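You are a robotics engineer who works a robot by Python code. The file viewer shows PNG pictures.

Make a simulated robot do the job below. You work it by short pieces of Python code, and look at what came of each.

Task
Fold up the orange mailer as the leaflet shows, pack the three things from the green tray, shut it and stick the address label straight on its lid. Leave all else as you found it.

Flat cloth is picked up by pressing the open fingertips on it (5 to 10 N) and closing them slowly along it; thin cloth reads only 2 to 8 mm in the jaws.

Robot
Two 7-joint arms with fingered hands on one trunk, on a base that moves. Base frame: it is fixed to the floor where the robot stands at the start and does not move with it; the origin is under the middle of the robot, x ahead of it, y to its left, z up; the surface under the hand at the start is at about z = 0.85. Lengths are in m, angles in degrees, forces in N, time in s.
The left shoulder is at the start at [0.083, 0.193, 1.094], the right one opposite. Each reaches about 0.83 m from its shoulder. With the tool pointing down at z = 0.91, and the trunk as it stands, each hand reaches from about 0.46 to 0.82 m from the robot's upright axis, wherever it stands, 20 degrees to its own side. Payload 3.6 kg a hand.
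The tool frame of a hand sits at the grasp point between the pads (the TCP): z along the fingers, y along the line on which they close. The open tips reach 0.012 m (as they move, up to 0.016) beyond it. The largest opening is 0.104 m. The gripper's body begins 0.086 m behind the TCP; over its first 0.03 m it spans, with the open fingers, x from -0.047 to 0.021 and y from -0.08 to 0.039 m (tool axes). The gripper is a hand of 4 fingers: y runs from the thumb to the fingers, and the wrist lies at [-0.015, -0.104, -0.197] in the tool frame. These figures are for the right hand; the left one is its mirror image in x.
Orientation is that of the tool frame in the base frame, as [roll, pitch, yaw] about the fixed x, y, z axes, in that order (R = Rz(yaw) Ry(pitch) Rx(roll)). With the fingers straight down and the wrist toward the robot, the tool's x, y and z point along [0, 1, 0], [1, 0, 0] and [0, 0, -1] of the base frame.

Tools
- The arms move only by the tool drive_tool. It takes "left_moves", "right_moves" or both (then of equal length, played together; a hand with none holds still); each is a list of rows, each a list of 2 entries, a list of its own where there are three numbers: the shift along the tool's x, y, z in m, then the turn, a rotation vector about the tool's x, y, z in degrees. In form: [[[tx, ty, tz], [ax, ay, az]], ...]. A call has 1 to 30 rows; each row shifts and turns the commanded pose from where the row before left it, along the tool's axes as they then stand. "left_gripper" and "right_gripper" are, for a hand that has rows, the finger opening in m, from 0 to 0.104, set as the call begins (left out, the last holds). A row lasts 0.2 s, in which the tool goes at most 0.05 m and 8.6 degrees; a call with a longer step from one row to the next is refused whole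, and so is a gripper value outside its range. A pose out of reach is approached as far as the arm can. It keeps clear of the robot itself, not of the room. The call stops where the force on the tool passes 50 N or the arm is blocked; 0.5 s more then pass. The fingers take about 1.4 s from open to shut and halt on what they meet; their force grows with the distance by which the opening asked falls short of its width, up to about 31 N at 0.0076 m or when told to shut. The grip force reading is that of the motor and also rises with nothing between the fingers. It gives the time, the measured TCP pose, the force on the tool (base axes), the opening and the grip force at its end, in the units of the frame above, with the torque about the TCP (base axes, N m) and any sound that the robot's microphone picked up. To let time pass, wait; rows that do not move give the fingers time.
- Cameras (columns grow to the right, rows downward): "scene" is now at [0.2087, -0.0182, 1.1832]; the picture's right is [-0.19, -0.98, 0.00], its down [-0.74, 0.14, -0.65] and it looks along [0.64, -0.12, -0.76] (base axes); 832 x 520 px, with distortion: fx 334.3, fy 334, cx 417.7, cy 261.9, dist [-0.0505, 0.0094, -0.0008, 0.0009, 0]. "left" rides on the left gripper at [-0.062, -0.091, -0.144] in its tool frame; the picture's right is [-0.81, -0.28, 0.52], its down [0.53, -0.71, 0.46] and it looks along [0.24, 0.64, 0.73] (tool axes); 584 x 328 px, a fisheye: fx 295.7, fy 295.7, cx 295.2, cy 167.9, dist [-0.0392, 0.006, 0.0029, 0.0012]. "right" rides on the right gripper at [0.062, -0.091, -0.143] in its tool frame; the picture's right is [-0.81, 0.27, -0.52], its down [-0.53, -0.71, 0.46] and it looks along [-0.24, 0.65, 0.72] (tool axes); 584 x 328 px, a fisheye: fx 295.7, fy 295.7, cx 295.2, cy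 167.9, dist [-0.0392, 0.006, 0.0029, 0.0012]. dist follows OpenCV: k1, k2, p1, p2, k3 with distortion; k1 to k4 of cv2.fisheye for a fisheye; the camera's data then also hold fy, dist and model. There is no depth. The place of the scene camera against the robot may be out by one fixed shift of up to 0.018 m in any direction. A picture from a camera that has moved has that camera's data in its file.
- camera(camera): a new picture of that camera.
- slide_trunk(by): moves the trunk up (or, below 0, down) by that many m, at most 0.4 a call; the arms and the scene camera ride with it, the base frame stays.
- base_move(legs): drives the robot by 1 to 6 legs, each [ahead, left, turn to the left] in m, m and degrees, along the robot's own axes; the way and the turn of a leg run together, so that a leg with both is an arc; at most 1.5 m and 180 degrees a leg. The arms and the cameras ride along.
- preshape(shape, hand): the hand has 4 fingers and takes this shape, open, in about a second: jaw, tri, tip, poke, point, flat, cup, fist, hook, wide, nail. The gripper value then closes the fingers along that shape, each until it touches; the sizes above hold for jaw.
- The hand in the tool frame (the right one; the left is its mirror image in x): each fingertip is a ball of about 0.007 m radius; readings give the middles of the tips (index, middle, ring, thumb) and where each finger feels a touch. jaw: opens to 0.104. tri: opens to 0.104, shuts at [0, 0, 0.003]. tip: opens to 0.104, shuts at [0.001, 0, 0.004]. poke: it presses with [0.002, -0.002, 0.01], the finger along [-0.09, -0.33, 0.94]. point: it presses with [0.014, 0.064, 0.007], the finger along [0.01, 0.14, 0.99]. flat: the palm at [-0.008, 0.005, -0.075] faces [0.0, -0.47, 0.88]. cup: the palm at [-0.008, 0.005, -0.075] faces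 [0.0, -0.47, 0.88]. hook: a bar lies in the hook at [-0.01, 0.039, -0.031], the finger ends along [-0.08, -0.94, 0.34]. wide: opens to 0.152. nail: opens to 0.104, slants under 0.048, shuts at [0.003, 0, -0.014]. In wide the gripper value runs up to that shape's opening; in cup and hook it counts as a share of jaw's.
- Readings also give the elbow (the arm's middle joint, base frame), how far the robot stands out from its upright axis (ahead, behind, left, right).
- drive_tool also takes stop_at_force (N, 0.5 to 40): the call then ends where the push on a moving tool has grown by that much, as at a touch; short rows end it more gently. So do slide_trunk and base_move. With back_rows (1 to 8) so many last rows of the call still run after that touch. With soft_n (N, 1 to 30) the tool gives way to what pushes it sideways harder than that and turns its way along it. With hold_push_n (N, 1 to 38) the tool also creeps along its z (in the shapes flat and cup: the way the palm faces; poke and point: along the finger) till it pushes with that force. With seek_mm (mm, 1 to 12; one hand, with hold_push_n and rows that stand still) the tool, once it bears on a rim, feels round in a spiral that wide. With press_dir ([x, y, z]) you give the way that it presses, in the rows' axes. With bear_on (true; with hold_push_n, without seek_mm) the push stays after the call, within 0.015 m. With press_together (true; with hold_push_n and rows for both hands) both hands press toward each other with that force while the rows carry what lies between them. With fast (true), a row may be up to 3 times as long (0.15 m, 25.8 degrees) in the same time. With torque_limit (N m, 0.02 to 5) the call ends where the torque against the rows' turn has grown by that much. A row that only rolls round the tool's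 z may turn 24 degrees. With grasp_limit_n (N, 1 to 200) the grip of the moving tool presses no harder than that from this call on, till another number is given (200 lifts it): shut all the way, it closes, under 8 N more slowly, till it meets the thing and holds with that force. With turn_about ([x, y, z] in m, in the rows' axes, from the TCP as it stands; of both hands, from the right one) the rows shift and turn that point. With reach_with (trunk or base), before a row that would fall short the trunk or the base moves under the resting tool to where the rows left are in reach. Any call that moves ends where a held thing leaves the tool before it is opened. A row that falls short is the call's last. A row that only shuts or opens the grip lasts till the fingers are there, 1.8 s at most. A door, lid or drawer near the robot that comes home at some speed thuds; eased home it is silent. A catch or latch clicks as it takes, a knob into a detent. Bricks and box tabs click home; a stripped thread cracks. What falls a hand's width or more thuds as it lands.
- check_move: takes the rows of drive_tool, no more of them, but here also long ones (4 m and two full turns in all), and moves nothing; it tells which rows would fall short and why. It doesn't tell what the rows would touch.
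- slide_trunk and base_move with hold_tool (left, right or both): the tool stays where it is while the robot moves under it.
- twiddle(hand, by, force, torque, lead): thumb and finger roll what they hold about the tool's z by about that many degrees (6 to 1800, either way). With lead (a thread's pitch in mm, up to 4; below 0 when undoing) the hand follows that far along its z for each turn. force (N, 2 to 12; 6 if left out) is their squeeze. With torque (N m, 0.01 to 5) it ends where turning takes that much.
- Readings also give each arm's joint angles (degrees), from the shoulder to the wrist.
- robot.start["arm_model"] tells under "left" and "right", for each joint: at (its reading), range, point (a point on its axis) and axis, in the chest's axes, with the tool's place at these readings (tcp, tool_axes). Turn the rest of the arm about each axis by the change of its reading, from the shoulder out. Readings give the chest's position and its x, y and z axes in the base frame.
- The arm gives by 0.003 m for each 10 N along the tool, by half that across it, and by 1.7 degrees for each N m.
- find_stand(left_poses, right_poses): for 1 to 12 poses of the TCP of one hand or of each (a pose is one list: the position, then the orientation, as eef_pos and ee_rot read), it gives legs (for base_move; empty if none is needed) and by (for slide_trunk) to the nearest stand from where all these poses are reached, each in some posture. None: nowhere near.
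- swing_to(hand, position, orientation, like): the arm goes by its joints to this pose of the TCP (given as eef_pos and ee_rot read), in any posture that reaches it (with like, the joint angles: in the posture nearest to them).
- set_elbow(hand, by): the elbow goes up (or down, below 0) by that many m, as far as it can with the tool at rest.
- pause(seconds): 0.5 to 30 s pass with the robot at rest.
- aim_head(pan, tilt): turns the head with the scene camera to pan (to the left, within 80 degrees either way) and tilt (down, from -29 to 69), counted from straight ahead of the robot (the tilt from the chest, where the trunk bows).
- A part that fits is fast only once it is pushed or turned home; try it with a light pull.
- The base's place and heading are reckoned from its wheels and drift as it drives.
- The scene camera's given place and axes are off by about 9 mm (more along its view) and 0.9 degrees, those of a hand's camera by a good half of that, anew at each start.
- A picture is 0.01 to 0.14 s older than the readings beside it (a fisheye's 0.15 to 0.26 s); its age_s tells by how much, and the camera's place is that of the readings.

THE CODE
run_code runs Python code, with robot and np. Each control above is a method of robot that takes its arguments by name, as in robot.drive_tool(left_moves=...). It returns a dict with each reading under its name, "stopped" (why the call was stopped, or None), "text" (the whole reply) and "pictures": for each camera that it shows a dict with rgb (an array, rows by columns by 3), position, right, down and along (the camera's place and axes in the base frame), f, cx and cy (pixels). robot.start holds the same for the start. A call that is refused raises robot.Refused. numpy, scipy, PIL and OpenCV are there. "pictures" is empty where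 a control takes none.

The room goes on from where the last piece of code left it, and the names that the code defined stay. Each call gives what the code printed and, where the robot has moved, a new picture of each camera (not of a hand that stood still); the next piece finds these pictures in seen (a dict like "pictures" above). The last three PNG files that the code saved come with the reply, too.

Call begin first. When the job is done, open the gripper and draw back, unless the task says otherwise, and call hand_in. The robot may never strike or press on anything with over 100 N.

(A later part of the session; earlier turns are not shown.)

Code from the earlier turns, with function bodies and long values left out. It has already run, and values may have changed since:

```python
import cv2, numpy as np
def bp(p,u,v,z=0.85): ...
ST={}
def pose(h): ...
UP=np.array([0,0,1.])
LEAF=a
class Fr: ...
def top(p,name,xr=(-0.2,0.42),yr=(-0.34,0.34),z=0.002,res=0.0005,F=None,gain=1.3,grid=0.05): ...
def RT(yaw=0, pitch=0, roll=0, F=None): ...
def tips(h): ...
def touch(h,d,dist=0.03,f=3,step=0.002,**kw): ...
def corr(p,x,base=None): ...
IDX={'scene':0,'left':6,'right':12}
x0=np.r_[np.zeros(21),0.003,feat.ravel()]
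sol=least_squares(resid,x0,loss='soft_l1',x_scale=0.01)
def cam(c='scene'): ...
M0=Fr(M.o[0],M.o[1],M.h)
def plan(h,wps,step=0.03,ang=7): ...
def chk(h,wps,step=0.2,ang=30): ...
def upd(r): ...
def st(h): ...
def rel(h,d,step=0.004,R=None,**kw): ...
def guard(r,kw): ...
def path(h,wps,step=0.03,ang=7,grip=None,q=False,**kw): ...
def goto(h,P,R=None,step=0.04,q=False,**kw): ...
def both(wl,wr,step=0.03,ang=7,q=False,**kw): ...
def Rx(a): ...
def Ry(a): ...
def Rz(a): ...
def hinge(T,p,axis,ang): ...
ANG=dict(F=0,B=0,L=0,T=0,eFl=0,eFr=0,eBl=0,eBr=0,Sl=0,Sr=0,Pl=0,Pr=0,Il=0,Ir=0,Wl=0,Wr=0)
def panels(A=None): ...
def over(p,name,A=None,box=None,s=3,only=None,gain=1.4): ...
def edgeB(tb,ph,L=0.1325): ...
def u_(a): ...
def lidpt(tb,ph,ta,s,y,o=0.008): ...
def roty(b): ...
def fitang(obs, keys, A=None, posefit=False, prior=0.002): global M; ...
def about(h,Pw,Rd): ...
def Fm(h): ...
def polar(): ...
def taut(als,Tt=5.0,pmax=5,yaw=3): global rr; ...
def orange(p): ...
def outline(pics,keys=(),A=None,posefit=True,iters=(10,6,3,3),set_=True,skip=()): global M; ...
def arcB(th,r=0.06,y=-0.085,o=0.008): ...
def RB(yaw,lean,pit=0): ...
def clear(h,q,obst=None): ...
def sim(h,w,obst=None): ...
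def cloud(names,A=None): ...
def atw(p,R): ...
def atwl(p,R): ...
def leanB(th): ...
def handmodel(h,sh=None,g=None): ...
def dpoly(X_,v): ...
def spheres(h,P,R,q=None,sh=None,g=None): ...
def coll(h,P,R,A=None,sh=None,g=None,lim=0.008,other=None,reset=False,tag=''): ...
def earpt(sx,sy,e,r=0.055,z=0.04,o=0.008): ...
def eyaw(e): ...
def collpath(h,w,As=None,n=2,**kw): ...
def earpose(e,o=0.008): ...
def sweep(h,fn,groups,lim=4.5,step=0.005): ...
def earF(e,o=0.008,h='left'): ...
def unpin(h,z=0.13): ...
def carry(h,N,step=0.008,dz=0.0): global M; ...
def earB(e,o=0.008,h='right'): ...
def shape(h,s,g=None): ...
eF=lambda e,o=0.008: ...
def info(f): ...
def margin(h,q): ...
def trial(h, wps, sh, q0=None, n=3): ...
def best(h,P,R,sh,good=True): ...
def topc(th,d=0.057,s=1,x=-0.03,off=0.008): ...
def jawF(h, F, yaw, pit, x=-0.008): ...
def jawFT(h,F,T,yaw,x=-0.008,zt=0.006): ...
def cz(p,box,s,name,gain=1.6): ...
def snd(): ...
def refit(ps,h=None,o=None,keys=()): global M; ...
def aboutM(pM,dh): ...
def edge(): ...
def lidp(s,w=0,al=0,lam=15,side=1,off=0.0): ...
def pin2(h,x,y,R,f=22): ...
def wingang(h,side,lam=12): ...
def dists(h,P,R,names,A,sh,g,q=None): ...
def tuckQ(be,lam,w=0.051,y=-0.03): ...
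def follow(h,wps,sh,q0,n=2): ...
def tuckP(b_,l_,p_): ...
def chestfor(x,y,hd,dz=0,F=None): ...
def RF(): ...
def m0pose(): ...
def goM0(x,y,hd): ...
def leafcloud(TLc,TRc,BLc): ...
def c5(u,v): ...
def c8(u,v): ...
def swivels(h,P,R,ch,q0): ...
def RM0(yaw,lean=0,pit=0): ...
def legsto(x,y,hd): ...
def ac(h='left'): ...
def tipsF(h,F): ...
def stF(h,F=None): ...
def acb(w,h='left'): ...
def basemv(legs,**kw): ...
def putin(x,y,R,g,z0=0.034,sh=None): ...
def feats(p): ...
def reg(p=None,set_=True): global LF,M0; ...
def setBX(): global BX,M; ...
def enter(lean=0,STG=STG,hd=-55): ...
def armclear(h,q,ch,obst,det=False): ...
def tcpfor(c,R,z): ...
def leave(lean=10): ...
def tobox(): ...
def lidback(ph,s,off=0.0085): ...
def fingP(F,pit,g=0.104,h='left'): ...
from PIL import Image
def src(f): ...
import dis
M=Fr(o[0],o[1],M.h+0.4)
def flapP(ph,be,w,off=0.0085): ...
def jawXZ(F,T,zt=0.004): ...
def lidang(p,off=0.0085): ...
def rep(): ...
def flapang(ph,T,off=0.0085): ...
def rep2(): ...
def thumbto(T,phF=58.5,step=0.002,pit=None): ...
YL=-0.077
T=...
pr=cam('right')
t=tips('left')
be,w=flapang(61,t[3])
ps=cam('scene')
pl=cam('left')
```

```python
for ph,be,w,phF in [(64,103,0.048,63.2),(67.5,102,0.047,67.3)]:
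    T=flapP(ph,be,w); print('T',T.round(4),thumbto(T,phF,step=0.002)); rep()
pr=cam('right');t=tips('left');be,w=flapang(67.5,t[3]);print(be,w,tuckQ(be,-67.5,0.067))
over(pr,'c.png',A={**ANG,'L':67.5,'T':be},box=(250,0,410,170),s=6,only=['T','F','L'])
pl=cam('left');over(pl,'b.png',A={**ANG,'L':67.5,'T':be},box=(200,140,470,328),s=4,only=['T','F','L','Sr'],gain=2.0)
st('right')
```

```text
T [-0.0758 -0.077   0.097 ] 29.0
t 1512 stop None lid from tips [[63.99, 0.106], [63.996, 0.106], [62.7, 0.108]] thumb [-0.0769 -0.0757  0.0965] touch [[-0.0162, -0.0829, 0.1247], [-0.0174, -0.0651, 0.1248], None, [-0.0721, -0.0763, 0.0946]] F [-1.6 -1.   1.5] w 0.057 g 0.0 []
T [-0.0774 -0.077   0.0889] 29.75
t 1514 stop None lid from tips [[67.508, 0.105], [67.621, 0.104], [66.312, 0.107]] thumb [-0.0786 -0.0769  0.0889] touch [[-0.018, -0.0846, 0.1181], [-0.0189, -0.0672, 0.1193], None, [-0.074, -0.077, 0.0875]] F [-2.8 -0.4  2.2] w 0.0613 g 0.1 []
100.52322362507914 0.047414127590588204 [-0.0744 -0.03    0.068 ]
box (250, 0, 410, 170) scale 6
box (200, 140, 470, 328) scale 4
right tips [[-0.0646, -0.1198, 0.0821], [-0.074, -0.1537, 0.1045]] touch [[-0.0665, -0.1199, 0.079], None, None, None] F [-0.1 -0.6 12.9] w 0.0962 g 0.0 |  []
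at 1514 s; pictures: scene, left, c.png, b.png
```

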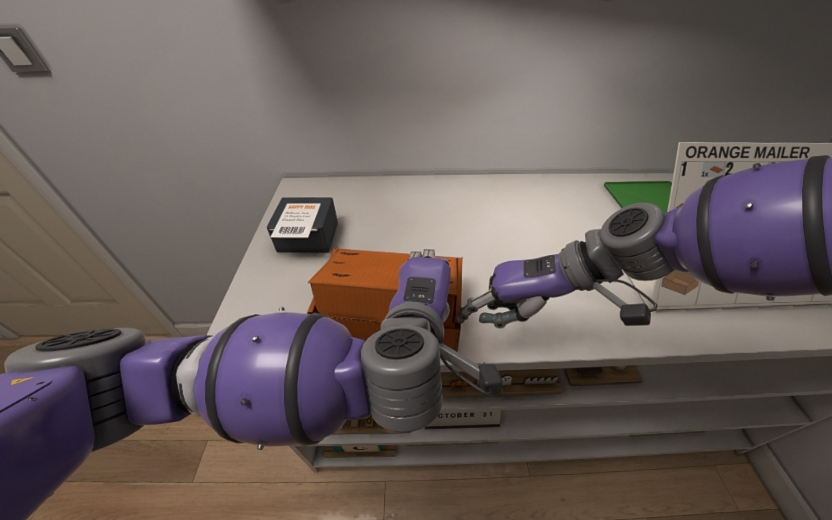

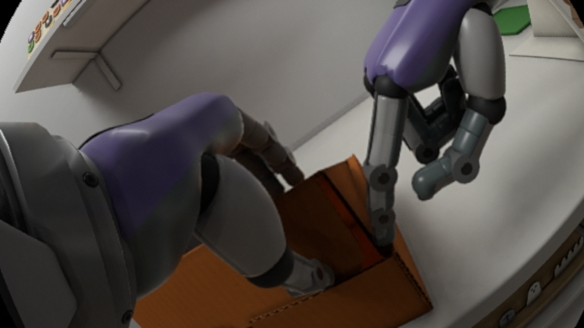

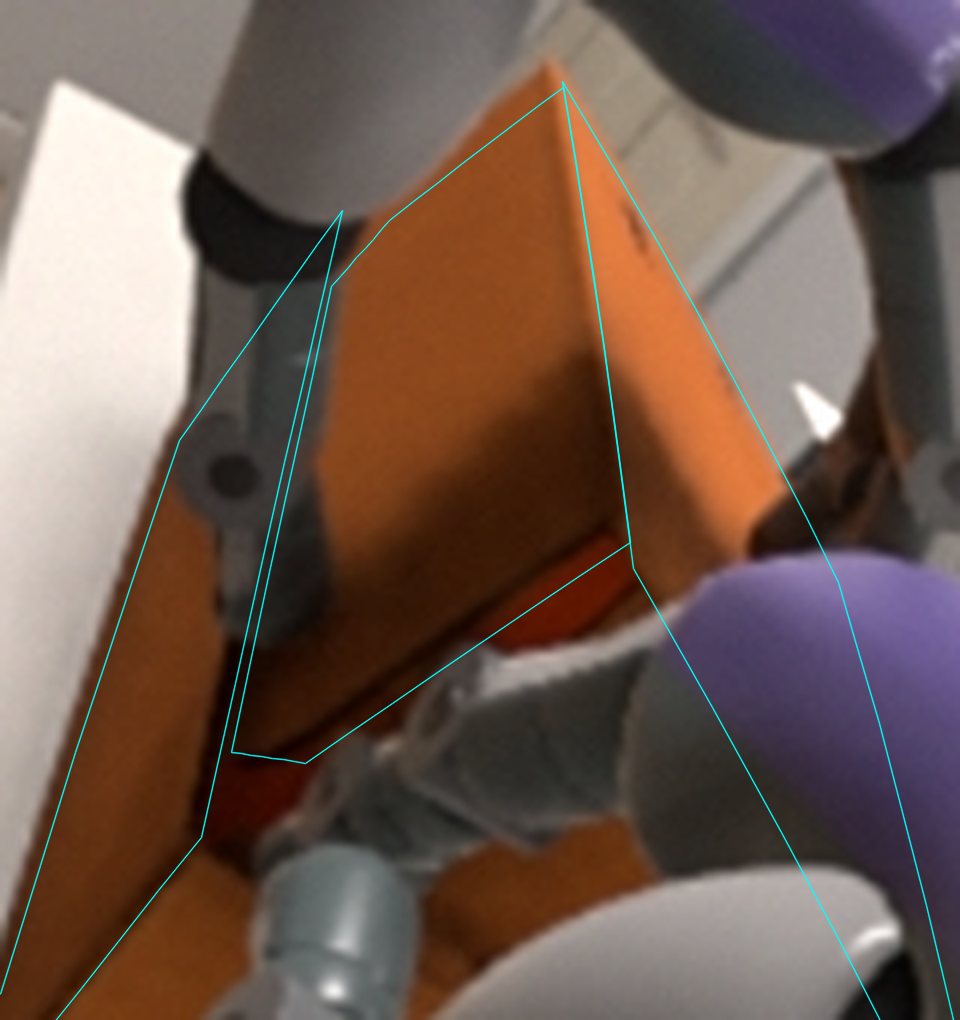

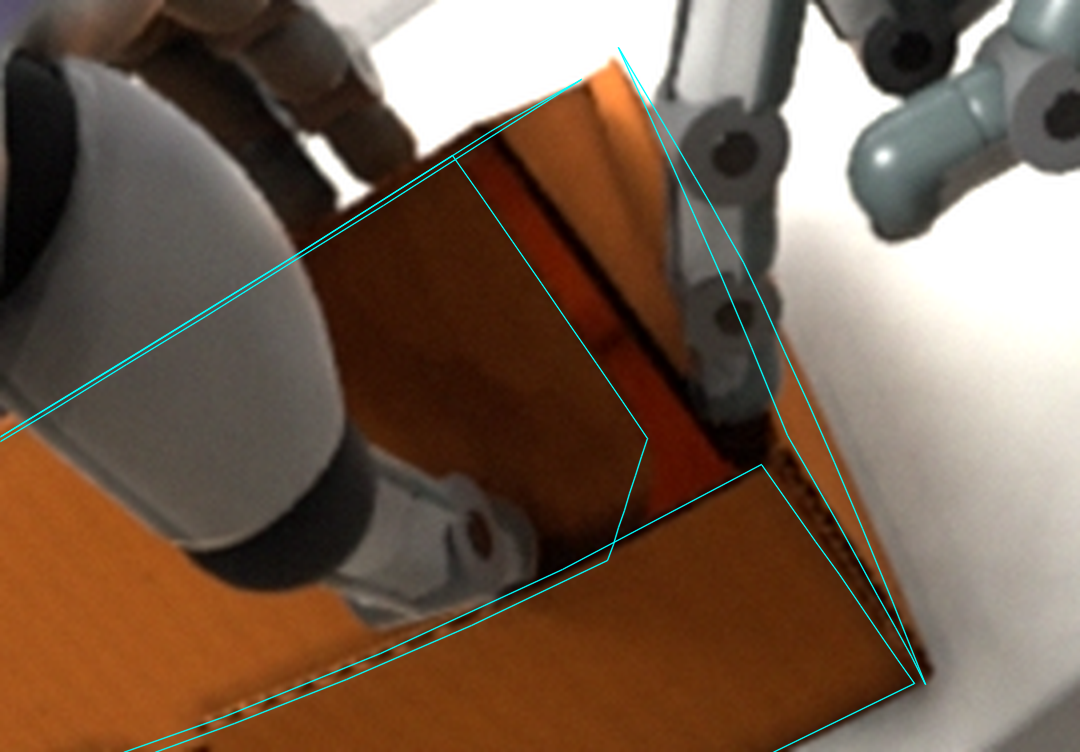

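```python
for T,phF in [([-0.0790,YL,0.0895],70.5),([-0.082,YL,0.091],73),([-0.087,YL,0.094],75)]:
    print(thumbto(np.array(T),phF,step=0.002)); rep()
    if np.linalg.norm(Fm('left'))>12: break
st('right')
ph=max(lidang(x)[0] for x in tips('left')[:3])
pr=cam('right');over(pr,'c.png',A={**ANG,'L':ph,'T':97},box=(230,0,410,200),s=5,only=['T','F','L'])
pl=cam('left');cz(pl,(130,110,470,328),4,'b.png',1.8)
```

```text
23.0
t 1515 stop None lid from tips [[69.562, 0.1], [69.854, 0.098], [68.236, 0.1]] thumb [-0.0795 -0.076   0.0902] touch [[-0.0148, -0.0814, 0.1126], [-0.0113, -0.0633, 0.1126], None, [-0.0718, -0.0753, 0.0898]] F [-2.5 -2.3  2.2] w 0.0564 g 0.0 []
18.25
t 1516 stop None lid from tips [[72.298, 0.097], [72.245, 0.097], [70.51, 0.099]] thumb [-0.0788 -0.0765  0.0935] touch [[-0.0143, -0.0816, 0.1088], [-0.0105, -0.0646, 0.1062], None, [-0.0712, -0.0767, 0.0929]] F [0.  1.6 3.1] w 0.0554 g 0.1 []
13.75
t 1517 stop None lid from tips [[75.598, 0.1], [75.47, 0.1], [73.617, 0.101]] thumb [-0.0869 -0.0776  0.0945] touch [None, [-0.0144, -0.0691, 0.1022], None, None] F [ 1.6 -0.7  2.3] w 0.0565 g 0.1 []
right tips [[-0.0643, -0.1205, 0.0817], [-0.0722, -0.1544, 0.1046]] touch [[-0.0644, -0.1196, 0.0784], None, None, None] F [-0.9 -1.8 13.5] w 0.0 g 0.1 |  []
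box (230, 0, 410, 200) scale 5
at 1517 s; pictures: scene, right, left, c.png, b.png
```

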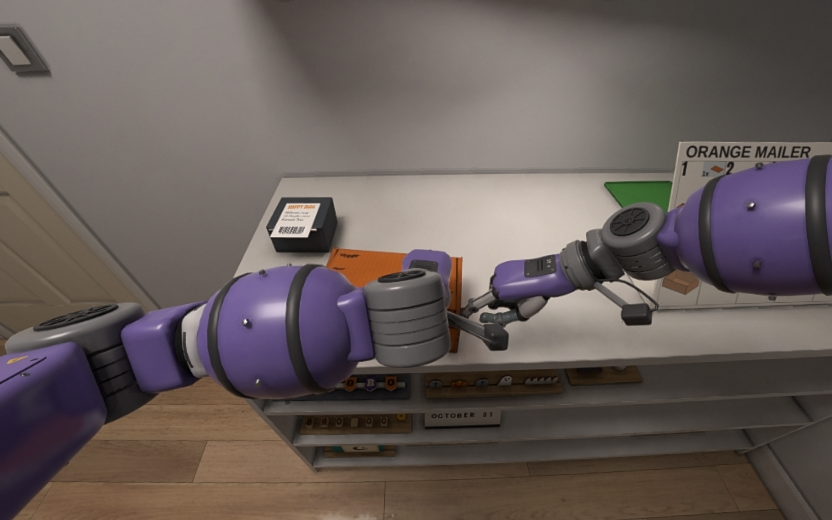

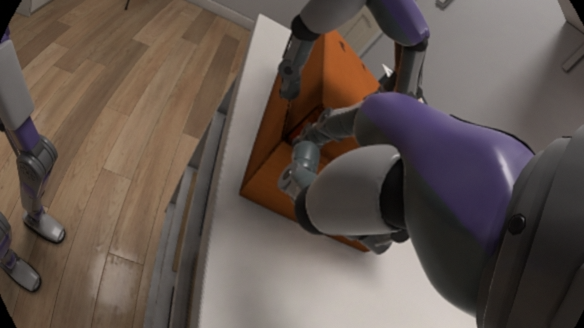

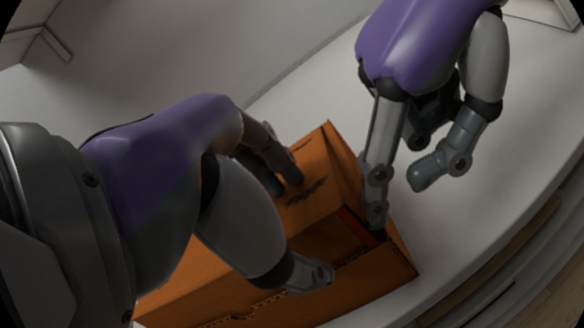

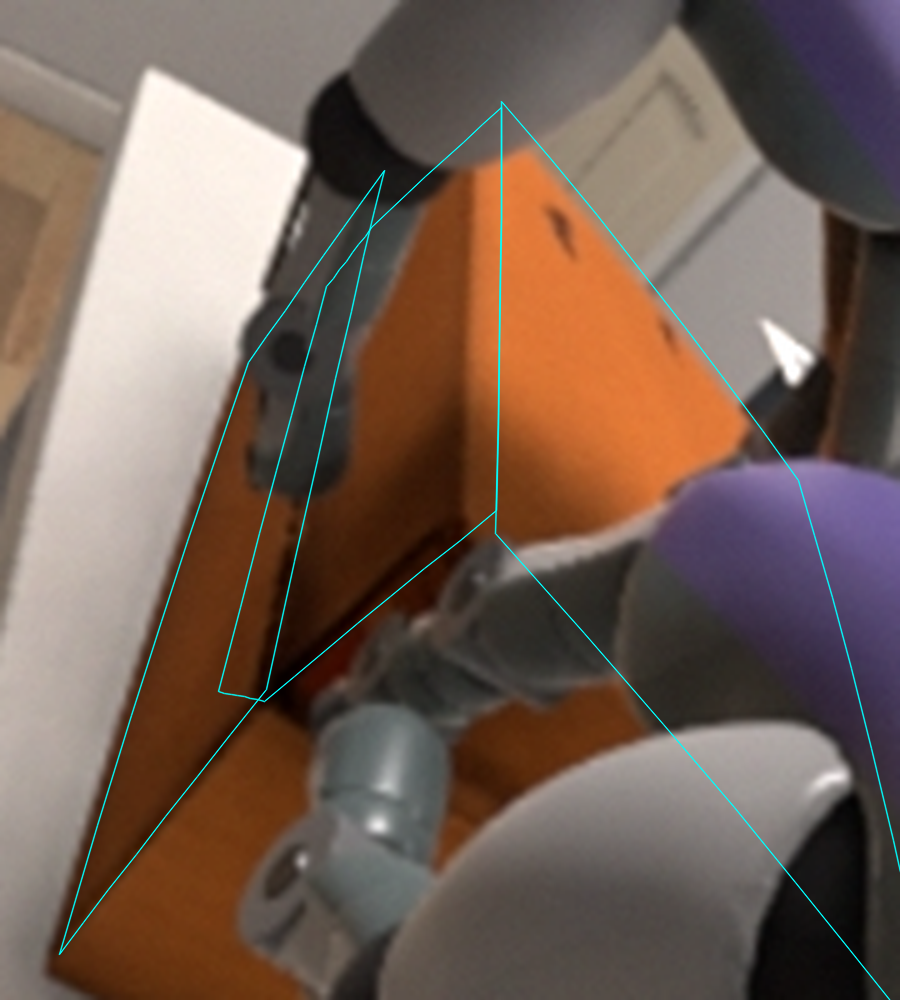

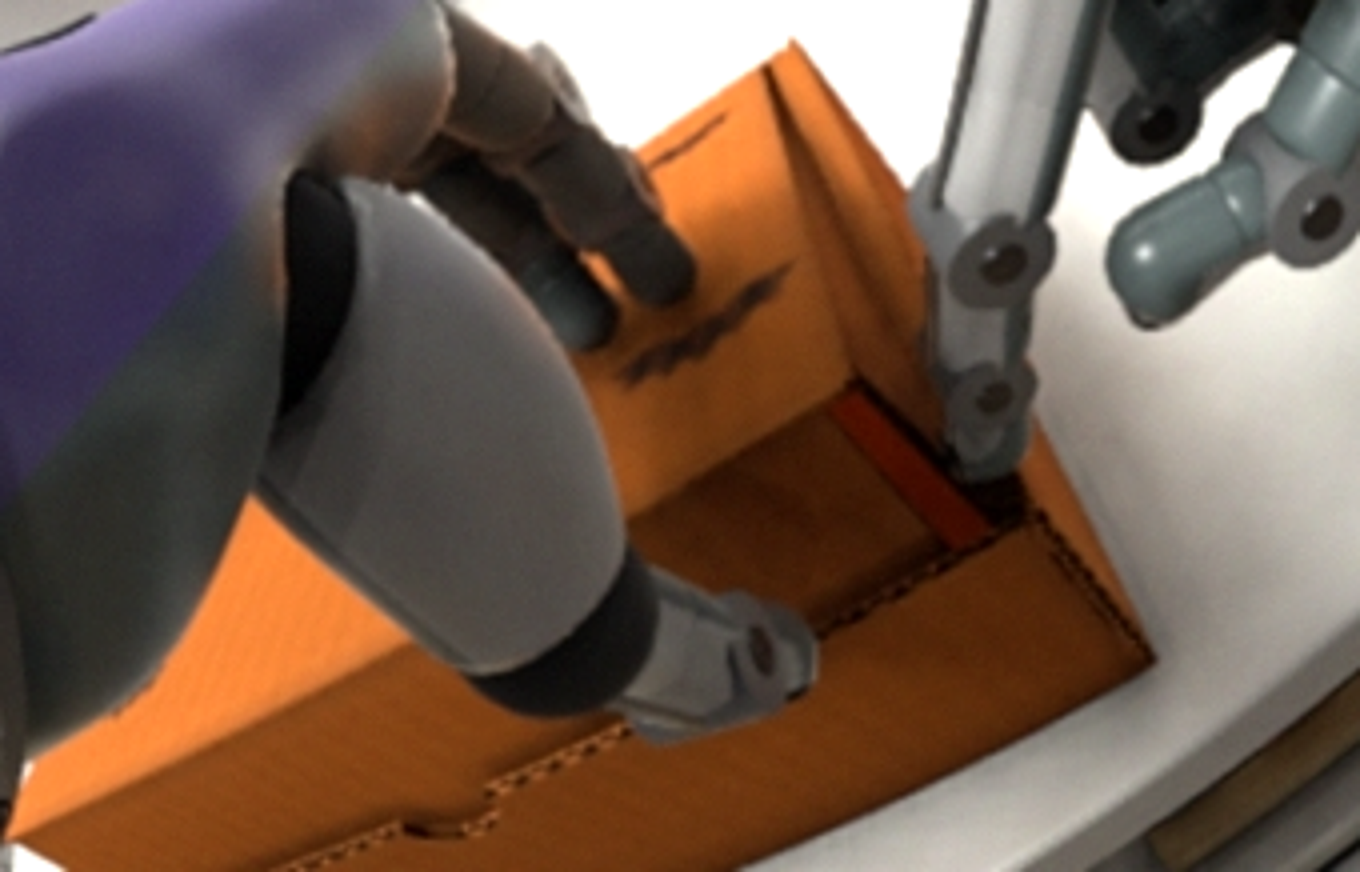

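```python
rel('right',[0,-0.002,0.008],step=0.003,q=True) if False else None
P,R=pose('right')
path('right',[(P+M.v([0,-0.001,0.008]),R),(P+M.v([0,-0.02,0.025]),R)],step=0.005,q=True)
path('right',[(P+M.v([0,-0.06,0.05]),R)],step=0.015,q=True)
st('right');rep()
# lower the lid with fingers: rotate hand to pitch ~0
for ph,s,pit in [(79,0.103,8),(83,0.107,2)]:
    P,R=fingP(lidback(ph,s),pit,0.057)
    upd(robot.drive_tool(left_moves=plan('left',[(P,R)],0.002,1.5),stop_at_force=8)); rep()
    if ST['stopped']: break
```

```text
t1519
 l p[0.4535, -0.2628, 0.9538] r[166.4, -0.2, 98.4] F[0.4, 0.4, -0.2] w0.0568 g0.2
 r p[0.4664, -0.3908, 0.9429] r[174.2, 0.0, -177.6] F[-0.4, -0.4, -0.3] w0.0960 g0.1
  right joints allow a turn about the tool's z of: [100.0, -20.0]
t1521
 l p[0.4534, -0.2629, 0.9535] r[166.4, -0.2, 98.4] F[0.6, -0.1, -0.4] w0.0568 g0.0
 r p[0.4768, -0.4292, 0.972] r[172.4, -0.3, -177.6] F[-0.2, 0.0, 0.3] w0.0960 g0.0
  right joints allow a turn about the tool's z of: [130.0, -40.0]
right tips [[-0.0623, -0.1811, 0.13], [-0.0704, -0.2136, 0.1533]] touch [None, None, None, None] F [-0.2  0.   0.3] w 0.096 g 0.0 |  []
t 1521 stop None lid from tips [[76.697, 0.1], [76.566, 0.1], [74.691, 0.101]] thumb [-0.0874 -0.0747  0.0914] touch [None, None, None, None] F [ 0.6 -0.2 -0.4] w 0.0568 g 0.0 []
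t 1522 stop None lid from tips [[78.634, 0.103], [78.541, 0.101], [76.753, 0.103]] thumb [-0.0925 -0.0782  0.0952] touch [None, [-0.0195, -0.0702, 0.098], None, None] F [ 1.5 -0.2  1.4] w 0.0576 g 0.2 []
t 1523 stop None lid from tips [[83.272, 0.109], [83.618, 0.11], [81.429, 0.109]] thumb [-0.1014 -0.0779  0.096 ] touch [None, [-0.0312, -0.071, 0.0894], None, None] F [ 0.2 -0.8  1.4] w 0.0565 g 0.0 []
at 1523 s; pictures: scene, right, left
```

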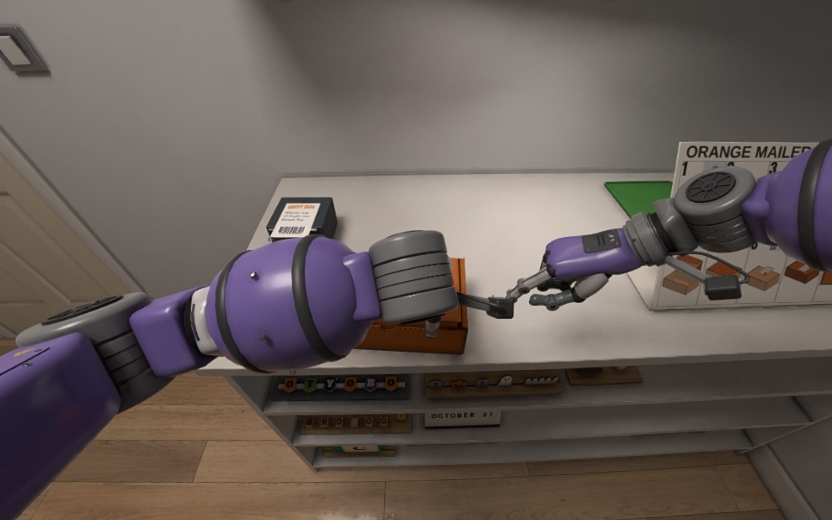

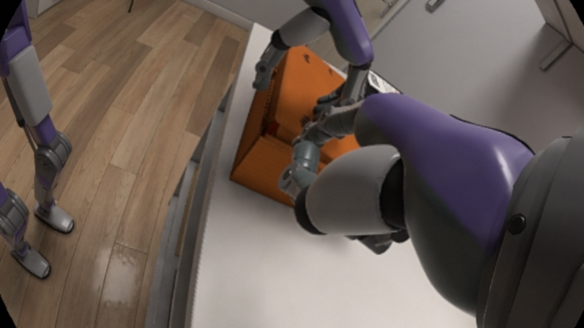

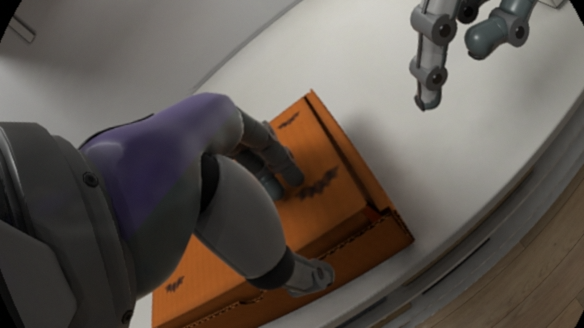

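```python
for k in range(3):
    touch('left',[0,0,-1],dist=0.006,f=7,step=0.0015); rep()
    if ST['stopped']: break
pl=cam('left');cz(pl,(130,70,470,328),4,'b.png',1.8)
pr=cam('right');cz(pr,(200,20,420,240),5,'c.png',1.4)
```

```text
t 1524 stop None lid from tips [[87.384, 0.107], [86.967, 0.108], [85.511, 0.107]] thumb [-0.1005 -0.0783  0.088 ] touch [None, [-0.0301, -0.0706, 0.0815], None, None] F [-1.1 -0.2  1.1] w 0.0565 g 0.1 []
t 1526 stop None lid from tips [[90.019, 0.105], [89.992, 0.104], [88.112, 0.105]] thumb [-0.0989 -0.076   0.0831] touch [None, [-0.0276, -0.068, 0.0773], None, None] F [-0.  -0.3  2.1] w 0.0572 g 0.1 []
t 1527 stop None lid from tips [[91.288, 0.104], [91.265, 0.104], [89.377, 0.104]] thumb [-0.0987 -0.0774  0.0804] touch [None, [-0.0279, -0.0686, 0.0753], None, None] F [0.1 0.2 7.2] w 0.0569 g 0.1 []
at 1527 s; pictures: scene, left, b.png, c.png
```

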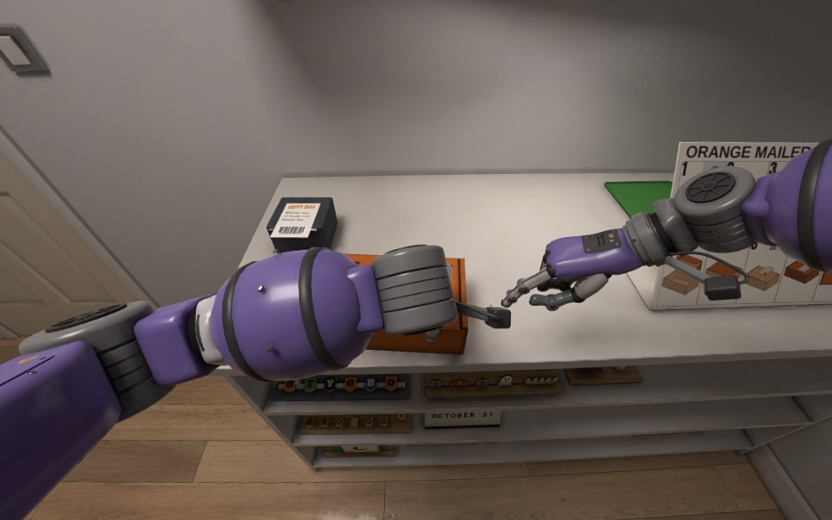

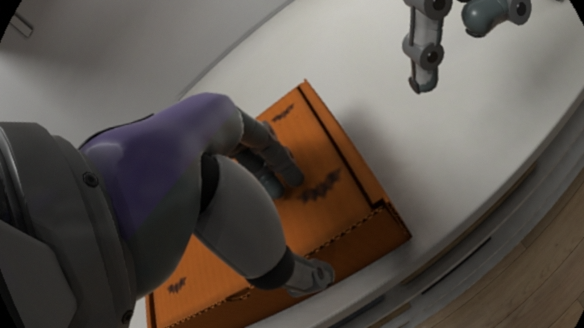

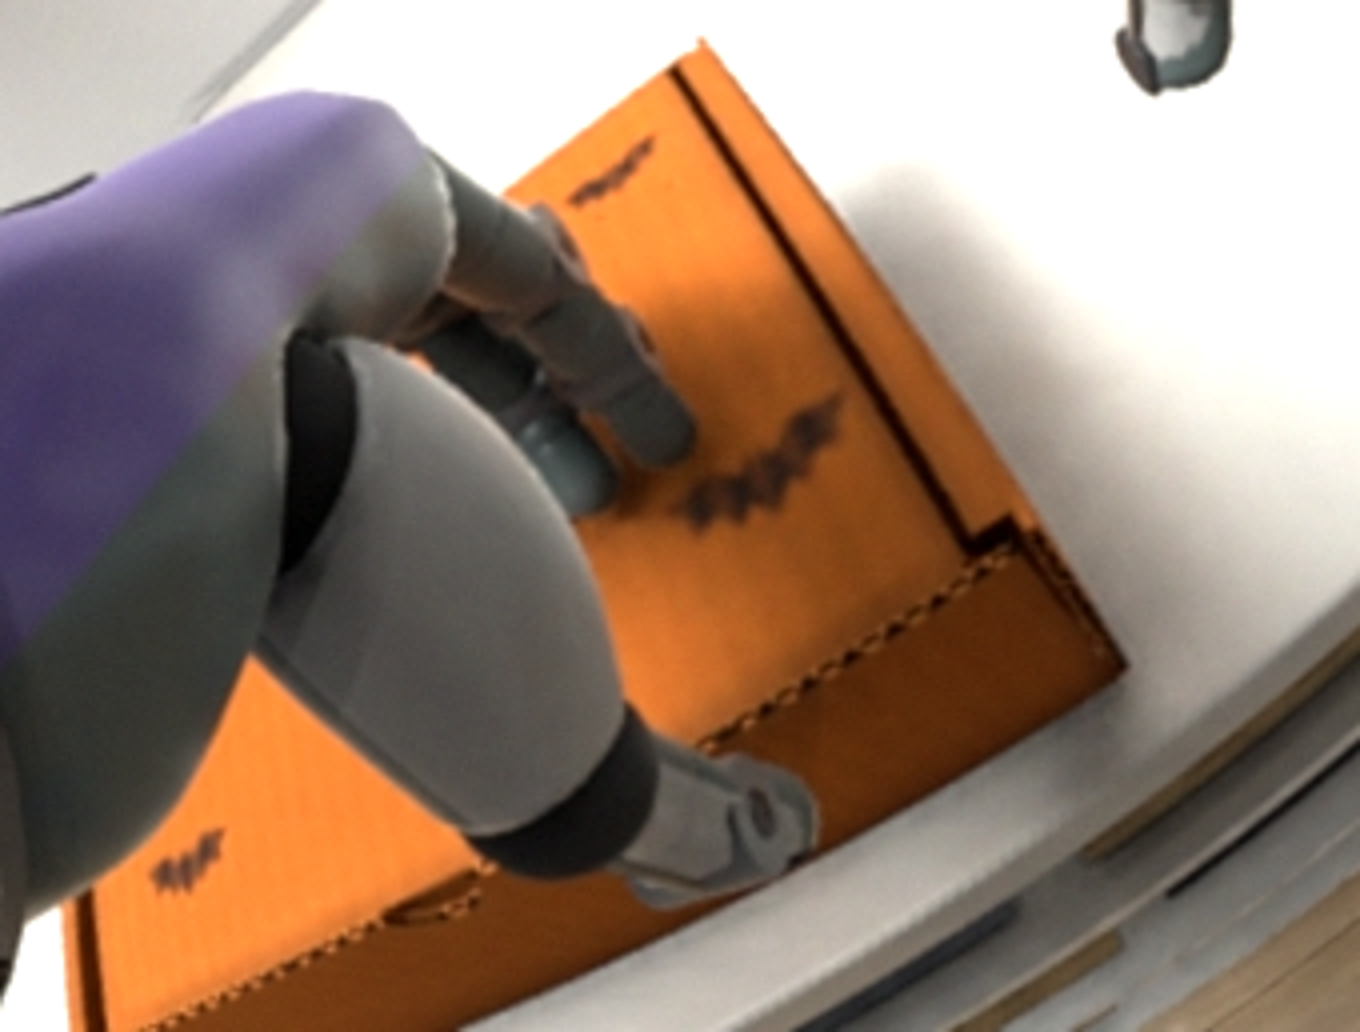

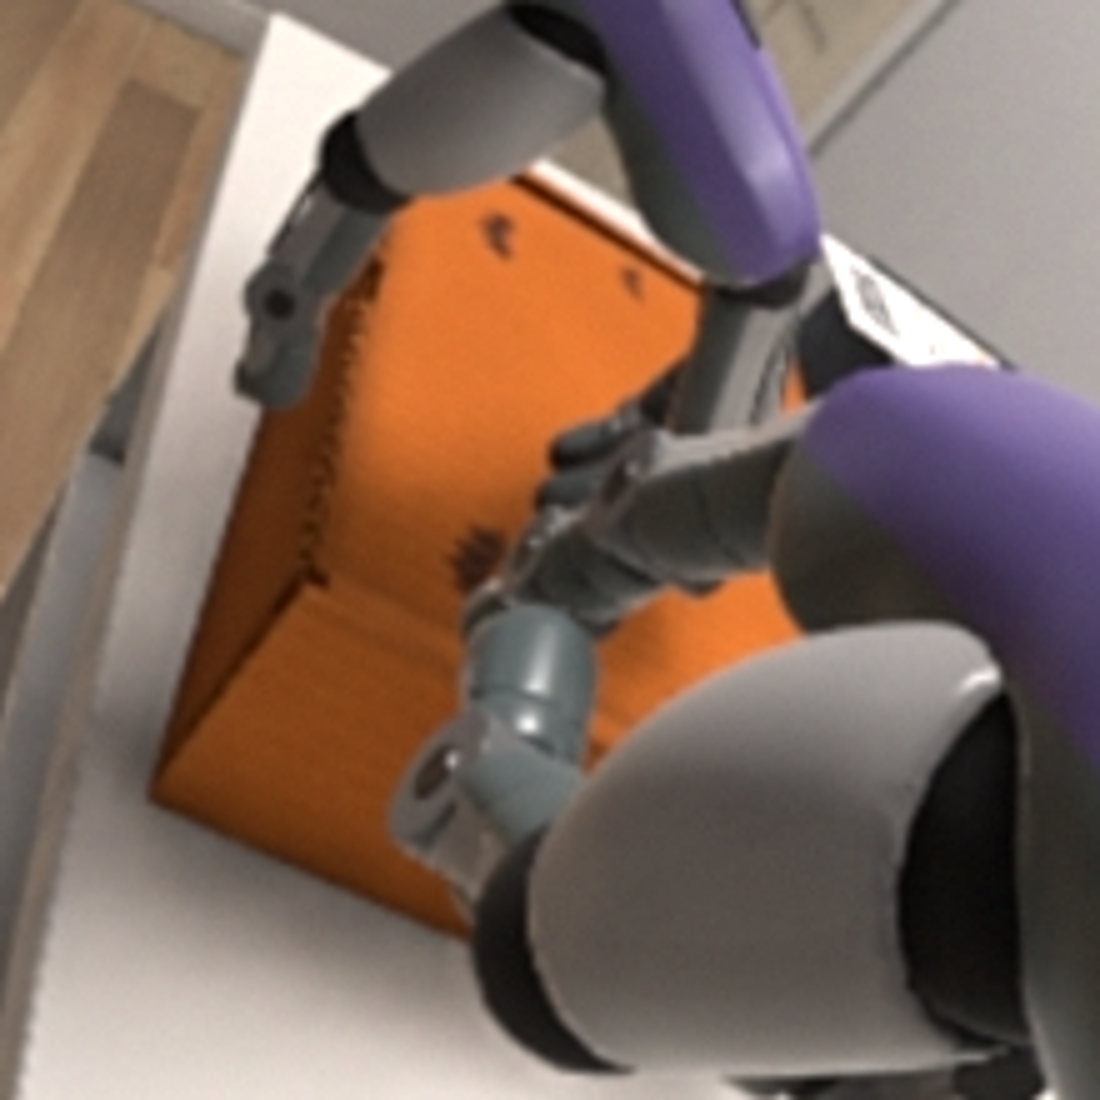

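```python
P,R=pose('left')
path('left',[(P+UP*0.012,R)],step=0.003,q=False); rep()
path('left',[(P+UP*0.06,R)],step=0.015,q=False)
upd(robot.pause(seconds=2))
pl=cam('left');cz(pl,(130,70,470,328),4,'b.png',1.6)
pr=cam('right');cz(pr,(200,20,420,240),5,'c.png',1.4)
```

```text
t 1529 stop None lid from tips [[86.588, 0.107], [86.547, 0.106], [84.713, 0.107]] thumb [-0.1003 -0.0757  0.0897] touch [None, None, None, None] F [-0.3 -0.2 -0.6] w 0.0572 g 0.0 []
at 1532 s; pictures: scene, left, b.png, c.png
```

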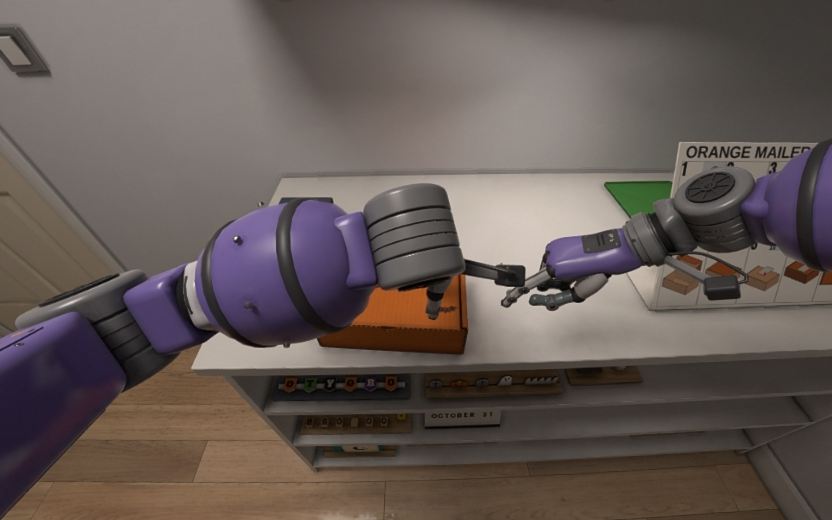

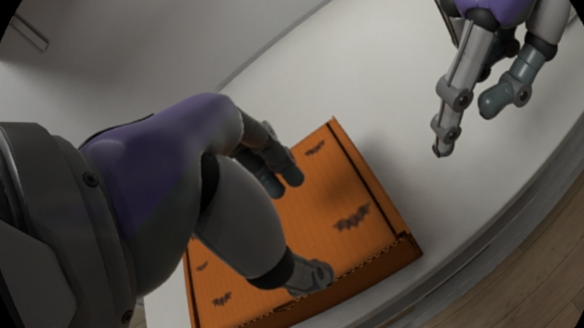

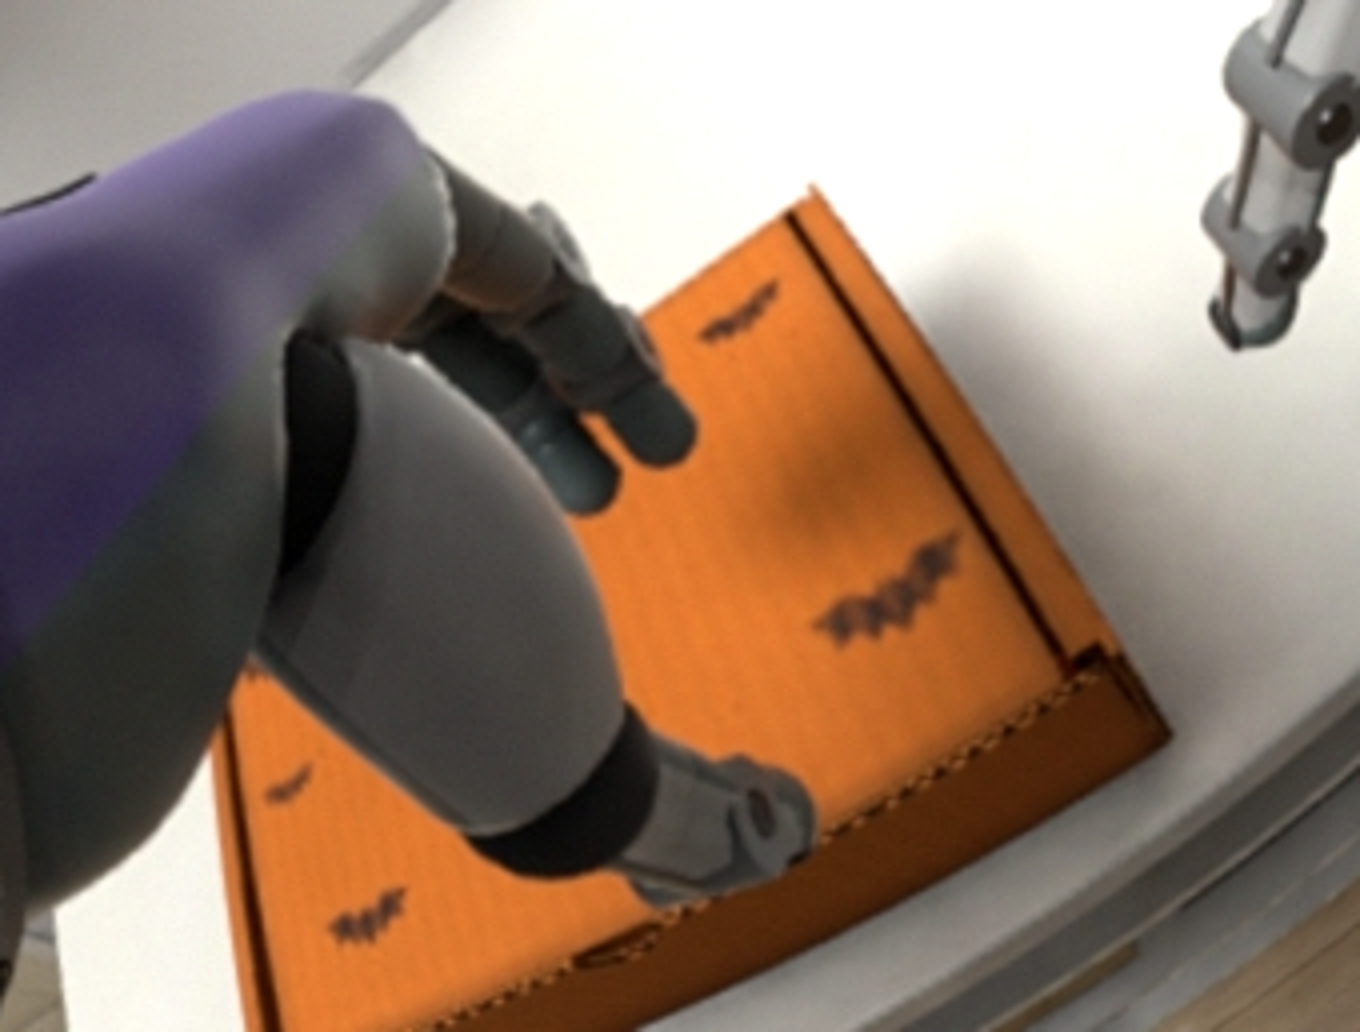

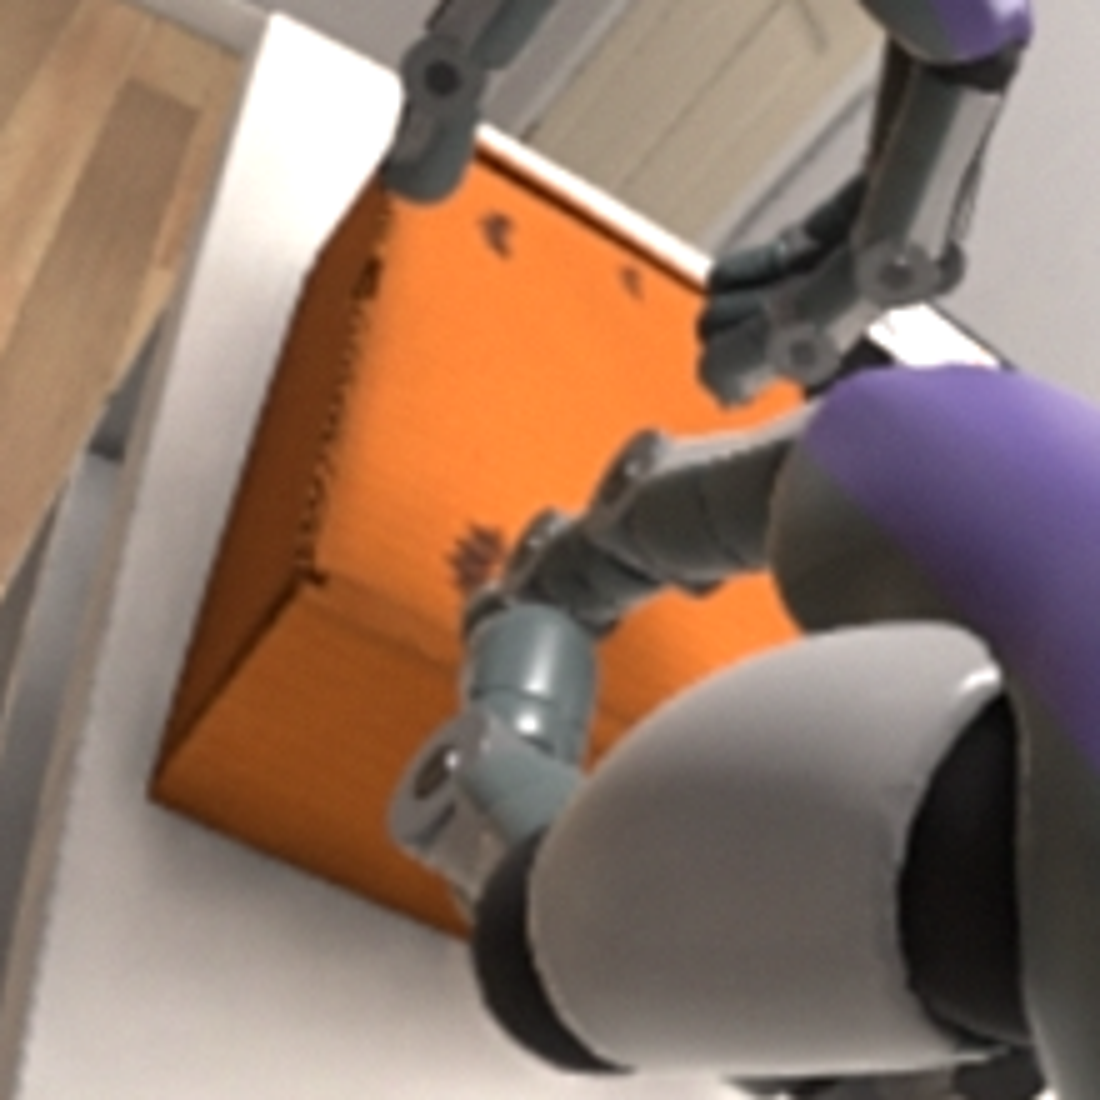

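```python
print(type(LEAF), getattr(LEAF,'shape',None) if not isinstance(LEAF,dict) else LEAF.keys())
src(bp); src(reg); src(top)
for uv in [(286,203),(320,204),(310,237),(274,236)]:
    X=bp(ps,*uv,0.85+0.073); print(M.l(X).round(4), M0.l(X).round(4))
print(ST['robot x, y, heading'], M.l([*ST['robot x, y, heading'][:2],0.85]))
print(ST['left_joint angles'],ST['right_joint angles'],ST['chest position'])
import os; print([f for f in os.listdir('.') if f.endswith('.png')])
```

```text
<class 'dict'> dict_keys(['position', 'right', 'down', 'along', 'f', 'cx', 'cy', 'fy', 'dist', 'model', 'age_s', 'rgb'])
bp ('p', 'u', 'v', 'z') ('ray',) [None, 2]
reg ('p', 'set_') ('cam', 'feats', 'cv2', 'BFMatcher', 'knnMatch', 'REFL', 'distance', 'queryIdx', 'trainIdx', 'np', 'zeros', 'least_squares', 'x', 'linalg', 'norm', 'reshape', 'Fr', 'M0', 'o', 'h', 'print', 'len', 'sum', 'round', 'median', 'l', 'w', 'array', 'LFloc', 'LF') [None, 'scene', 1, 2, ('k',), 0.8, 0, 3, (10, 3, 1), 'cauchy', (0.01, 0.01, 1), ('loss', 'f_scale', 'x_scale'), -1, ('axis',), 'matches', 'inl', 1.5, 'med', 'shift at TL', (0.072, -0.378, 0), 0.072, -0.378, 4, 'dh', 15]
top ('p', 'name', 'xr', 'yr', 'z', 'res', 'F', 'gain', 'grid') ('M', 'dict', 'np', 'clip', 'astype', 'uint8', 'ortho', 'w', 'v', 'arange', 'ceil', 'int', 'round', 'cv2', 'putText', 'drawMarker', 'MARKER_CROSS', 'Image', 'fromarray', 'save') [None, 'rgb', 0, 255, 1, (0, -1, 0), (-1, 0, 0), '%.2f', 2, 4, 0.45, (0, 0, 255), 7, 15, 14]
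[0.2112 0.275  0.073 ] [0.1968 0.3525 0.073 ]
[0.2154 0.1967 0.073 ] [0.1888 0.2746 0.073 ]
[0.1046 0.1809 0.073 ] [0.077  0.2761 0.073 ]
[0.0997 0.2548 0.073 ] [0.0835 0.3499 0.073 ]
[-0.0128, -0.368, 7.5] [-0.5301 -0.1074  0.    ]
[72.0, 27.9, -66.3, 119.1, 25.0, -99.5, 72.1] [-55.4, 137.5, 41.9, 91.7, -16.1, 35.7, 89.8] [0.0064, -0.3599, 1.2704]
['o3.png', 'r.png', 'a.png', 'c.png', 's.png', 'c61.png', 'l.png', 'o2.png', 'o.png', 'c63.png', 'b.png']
at 1532 s; pictures: none, as the robot has not moved
```

```python
P,R=pose('right')
path('right',[(P+M.v([-0.06,-0.0,0.03]),R)],step=0.03)
# left hand: to the left of the box, looking at the printer
Pt=M.w([0.0,0.30,0.20]); Rt_=RT(0,10)
print(chk('left',[(M.w([-0.06,0.1,0.2]),RT(0,5)),(Pt,Rt_)]))
path('left',[(M.w([-0.06,-0.05,0.19]),RT(0,3)),(M.w([-0.06,0.1,0.2]),RT(0,5)),(Pt,Rt_)],step=0.04,grip=0.104)
ps=cam('scene'); pl=cam('left'); reg(ps)
cz(ps,(240,170,500,370),5,'a.png',1.2)
Image.fromarray(pl['rgb']).resize((1168,656),Image.LANCZOS).save('l.png')
Image.fromarray(LEAF['rgb']).resize((LEAF['rgb'].shape[1]*2,LEAF['rgb'].shape[0]*2),Image.LANCZOS).save('o.png')
```

```text
every row is in reach
left fingertips at the last pose, as now bent (base frame): [[0.483, 0.114, 1.053], [0.481, 0.131, 1.053], [0.478, 0.147, 1.056], [0.412, 0.109, 1.042]]
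None
Traceback (most recent call last):
  File "code228", line 7, in <module>
    ps=cam('scene'); pl=cam('left'); reg(ps)
  File "code21", line 3, in cam
    def cam(c='scene'): return cc(c,robot.camera(camera=c)['pictures'][c])
                               ~~^^^^^^^^^^^^^^^^^^^^^^^^^^^^^^^^^^^^^^^^^
  File "code21", line 2, in cc
    def cc(n,p): return corr(p,X[IDX[n]:IDX[n]+6],X[18:21] if n=='scene' else None)
                        ~~~~^^^^^^^^^^^^^^^^^^^^^^^^^^^^^^^^^^^^^^^^^^^^^^^^^^^^^^^
  File "code20", line 33, in corr
    q=dict(p); q['position']=p['position']+C@x[:3]+(0 if base is None else base)
                             ~~~~~~~~~~~~~~~~~~~~~^^~~~~~~~~~~~~~~~~~~~~~~~~~~~~
ValueError: operands could not be broadcast together with shapes (3,) (0,)
at 1536 s; pictures: scene, right, left
```

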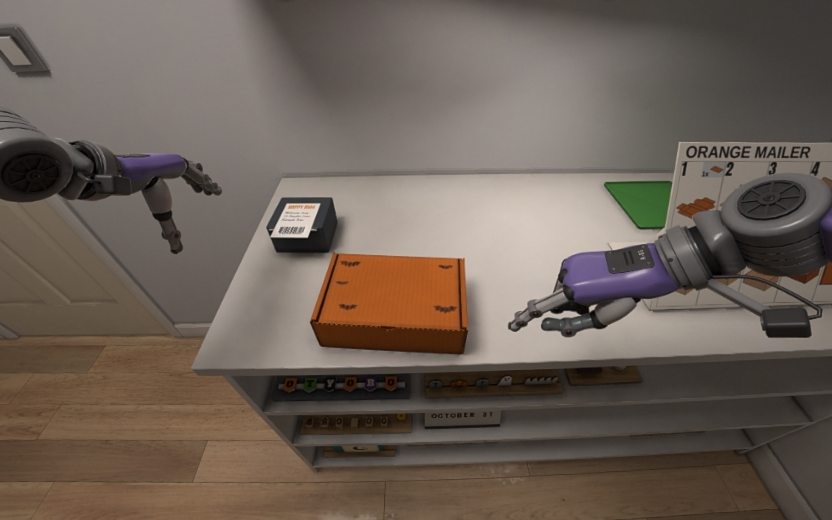

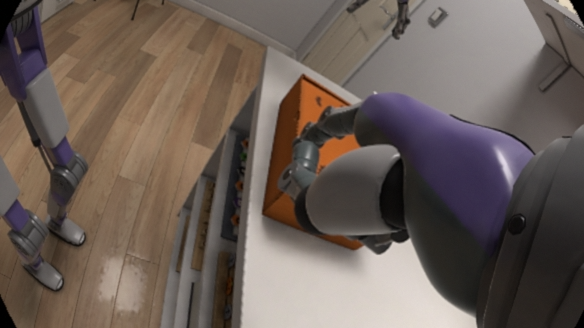

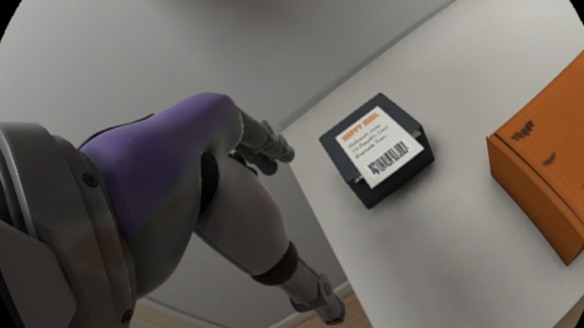

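```python
print(type(sol), getattr(sol,'x',None) is not None and len(sol.x))
print(sol.x[:21] if hasattr(sol,'x') else None)
print(IDX)
dis.dis(corr)
print(type(x0), np.shape(x0))
```

```text
<class 'scipy.optimize._optimize.OptimizeResult'> 68
[ 0.0025  0.0034  0.0161  0.01    0.0022  0.0042 -0.0023 -0.0006 -0.0076
 -0.0033 -0.0064  0.003   0.0018 -0.0024  0.0006 -0.0003  0.0083 -0.0001
  0.0004  0.0039  0.0064]
{'scene': 0, 'left': 6, 'right': 12}
 31           RESUME                   0

 32           LOAD_GLOBAL              0 (np)
              LOAD_ATTR                3 (array + NULL|self)
              LOAD_FAST                0 (p)
              LOAD_CONST               1 ('right')
              BINARY_SUBSCR
              LOAD_FAST                0 (p)
              LOAD_CONST               2 ('down')
              BINARY_SUBSCR
              LOAD_FAST                0 (p)
              LOAD_CONST               3 ('along')
              BINARY_SUBSCR
              BUILD_LIST               3
              CALL                     1
              LOAD_ATTR                4 (T)
              STORE_FAST               3 (C)

 33           LOAD_GLOBAL              7 (dict + NULL)
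              LOAD_FAST                0 (p)
              CALL                     1
              STORE_FAST_LOAD_FAST    64 (q, p)
              LOAD_CONST               4 ('position')
              BINARY_SUBSCR
              LOAD_FAST_LOAD_FAST     49 (C, x)
              LOAD_CONST               0 (None)
              LOAD_CONST               5 (3)
              BINARY_SLICE
              BINARY_OP                4 (@)
              BINARY_OP                0 (+)
              LOAD_FAST                2 (base)
              POP_JUMP_IF_NOT_NONE     2 (to L1)
              LOAD_CONST               6 (0)
              JUMP_FORWARD             1 (to L2)
      L1:     LOAD_FAST                2 (base)
      L2:     BINARY_OP                0 (+)
              LOAD_FAST                4 (q)
              LOAD_CONST               4 ('position')
              STORE_SUBSCR

 34           LOAD_FAST                3 (C)
              LOAD_GLOBAL              8 (Rot)
              LOAD_ATTR               11 (from_rotvec + NULL|self)
              LOAD_FAST                1 (x)
              LOAD_CONST               5 (3)
              LOAD_CONST               7 (6)
              BINARY_SLICE
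              CALL                     1
              LOAD_ATTR               13 (as_matrix + NULL|self)
              CALL                     0
              BINARY_OP                4 (@)
              STORE_FAST_LOAD_FAST    85 (C2, C2)
              LOAD_ATTR                4 (T)
              UNPACK_SEQUENCE          3
              LOAD_FAST                4 (q)
              LOAD_CONST               1 ('right')
              STORE_SUBSCR
              LOAD_FAST                4 (q)
              LOAD_CONST               2 ('down')
              STORE_SUBSCR
              LOAD_FAST                4 (q)
              LOAD_CONST               3 ('along')
              STORE_SUBSCR
              LOAD_FAST                4 (q)
              RETURN_VALUE
<class 'numpy.ndarray'> (68,)
at 1536 s; pictures: none, as the robot has not moved
```

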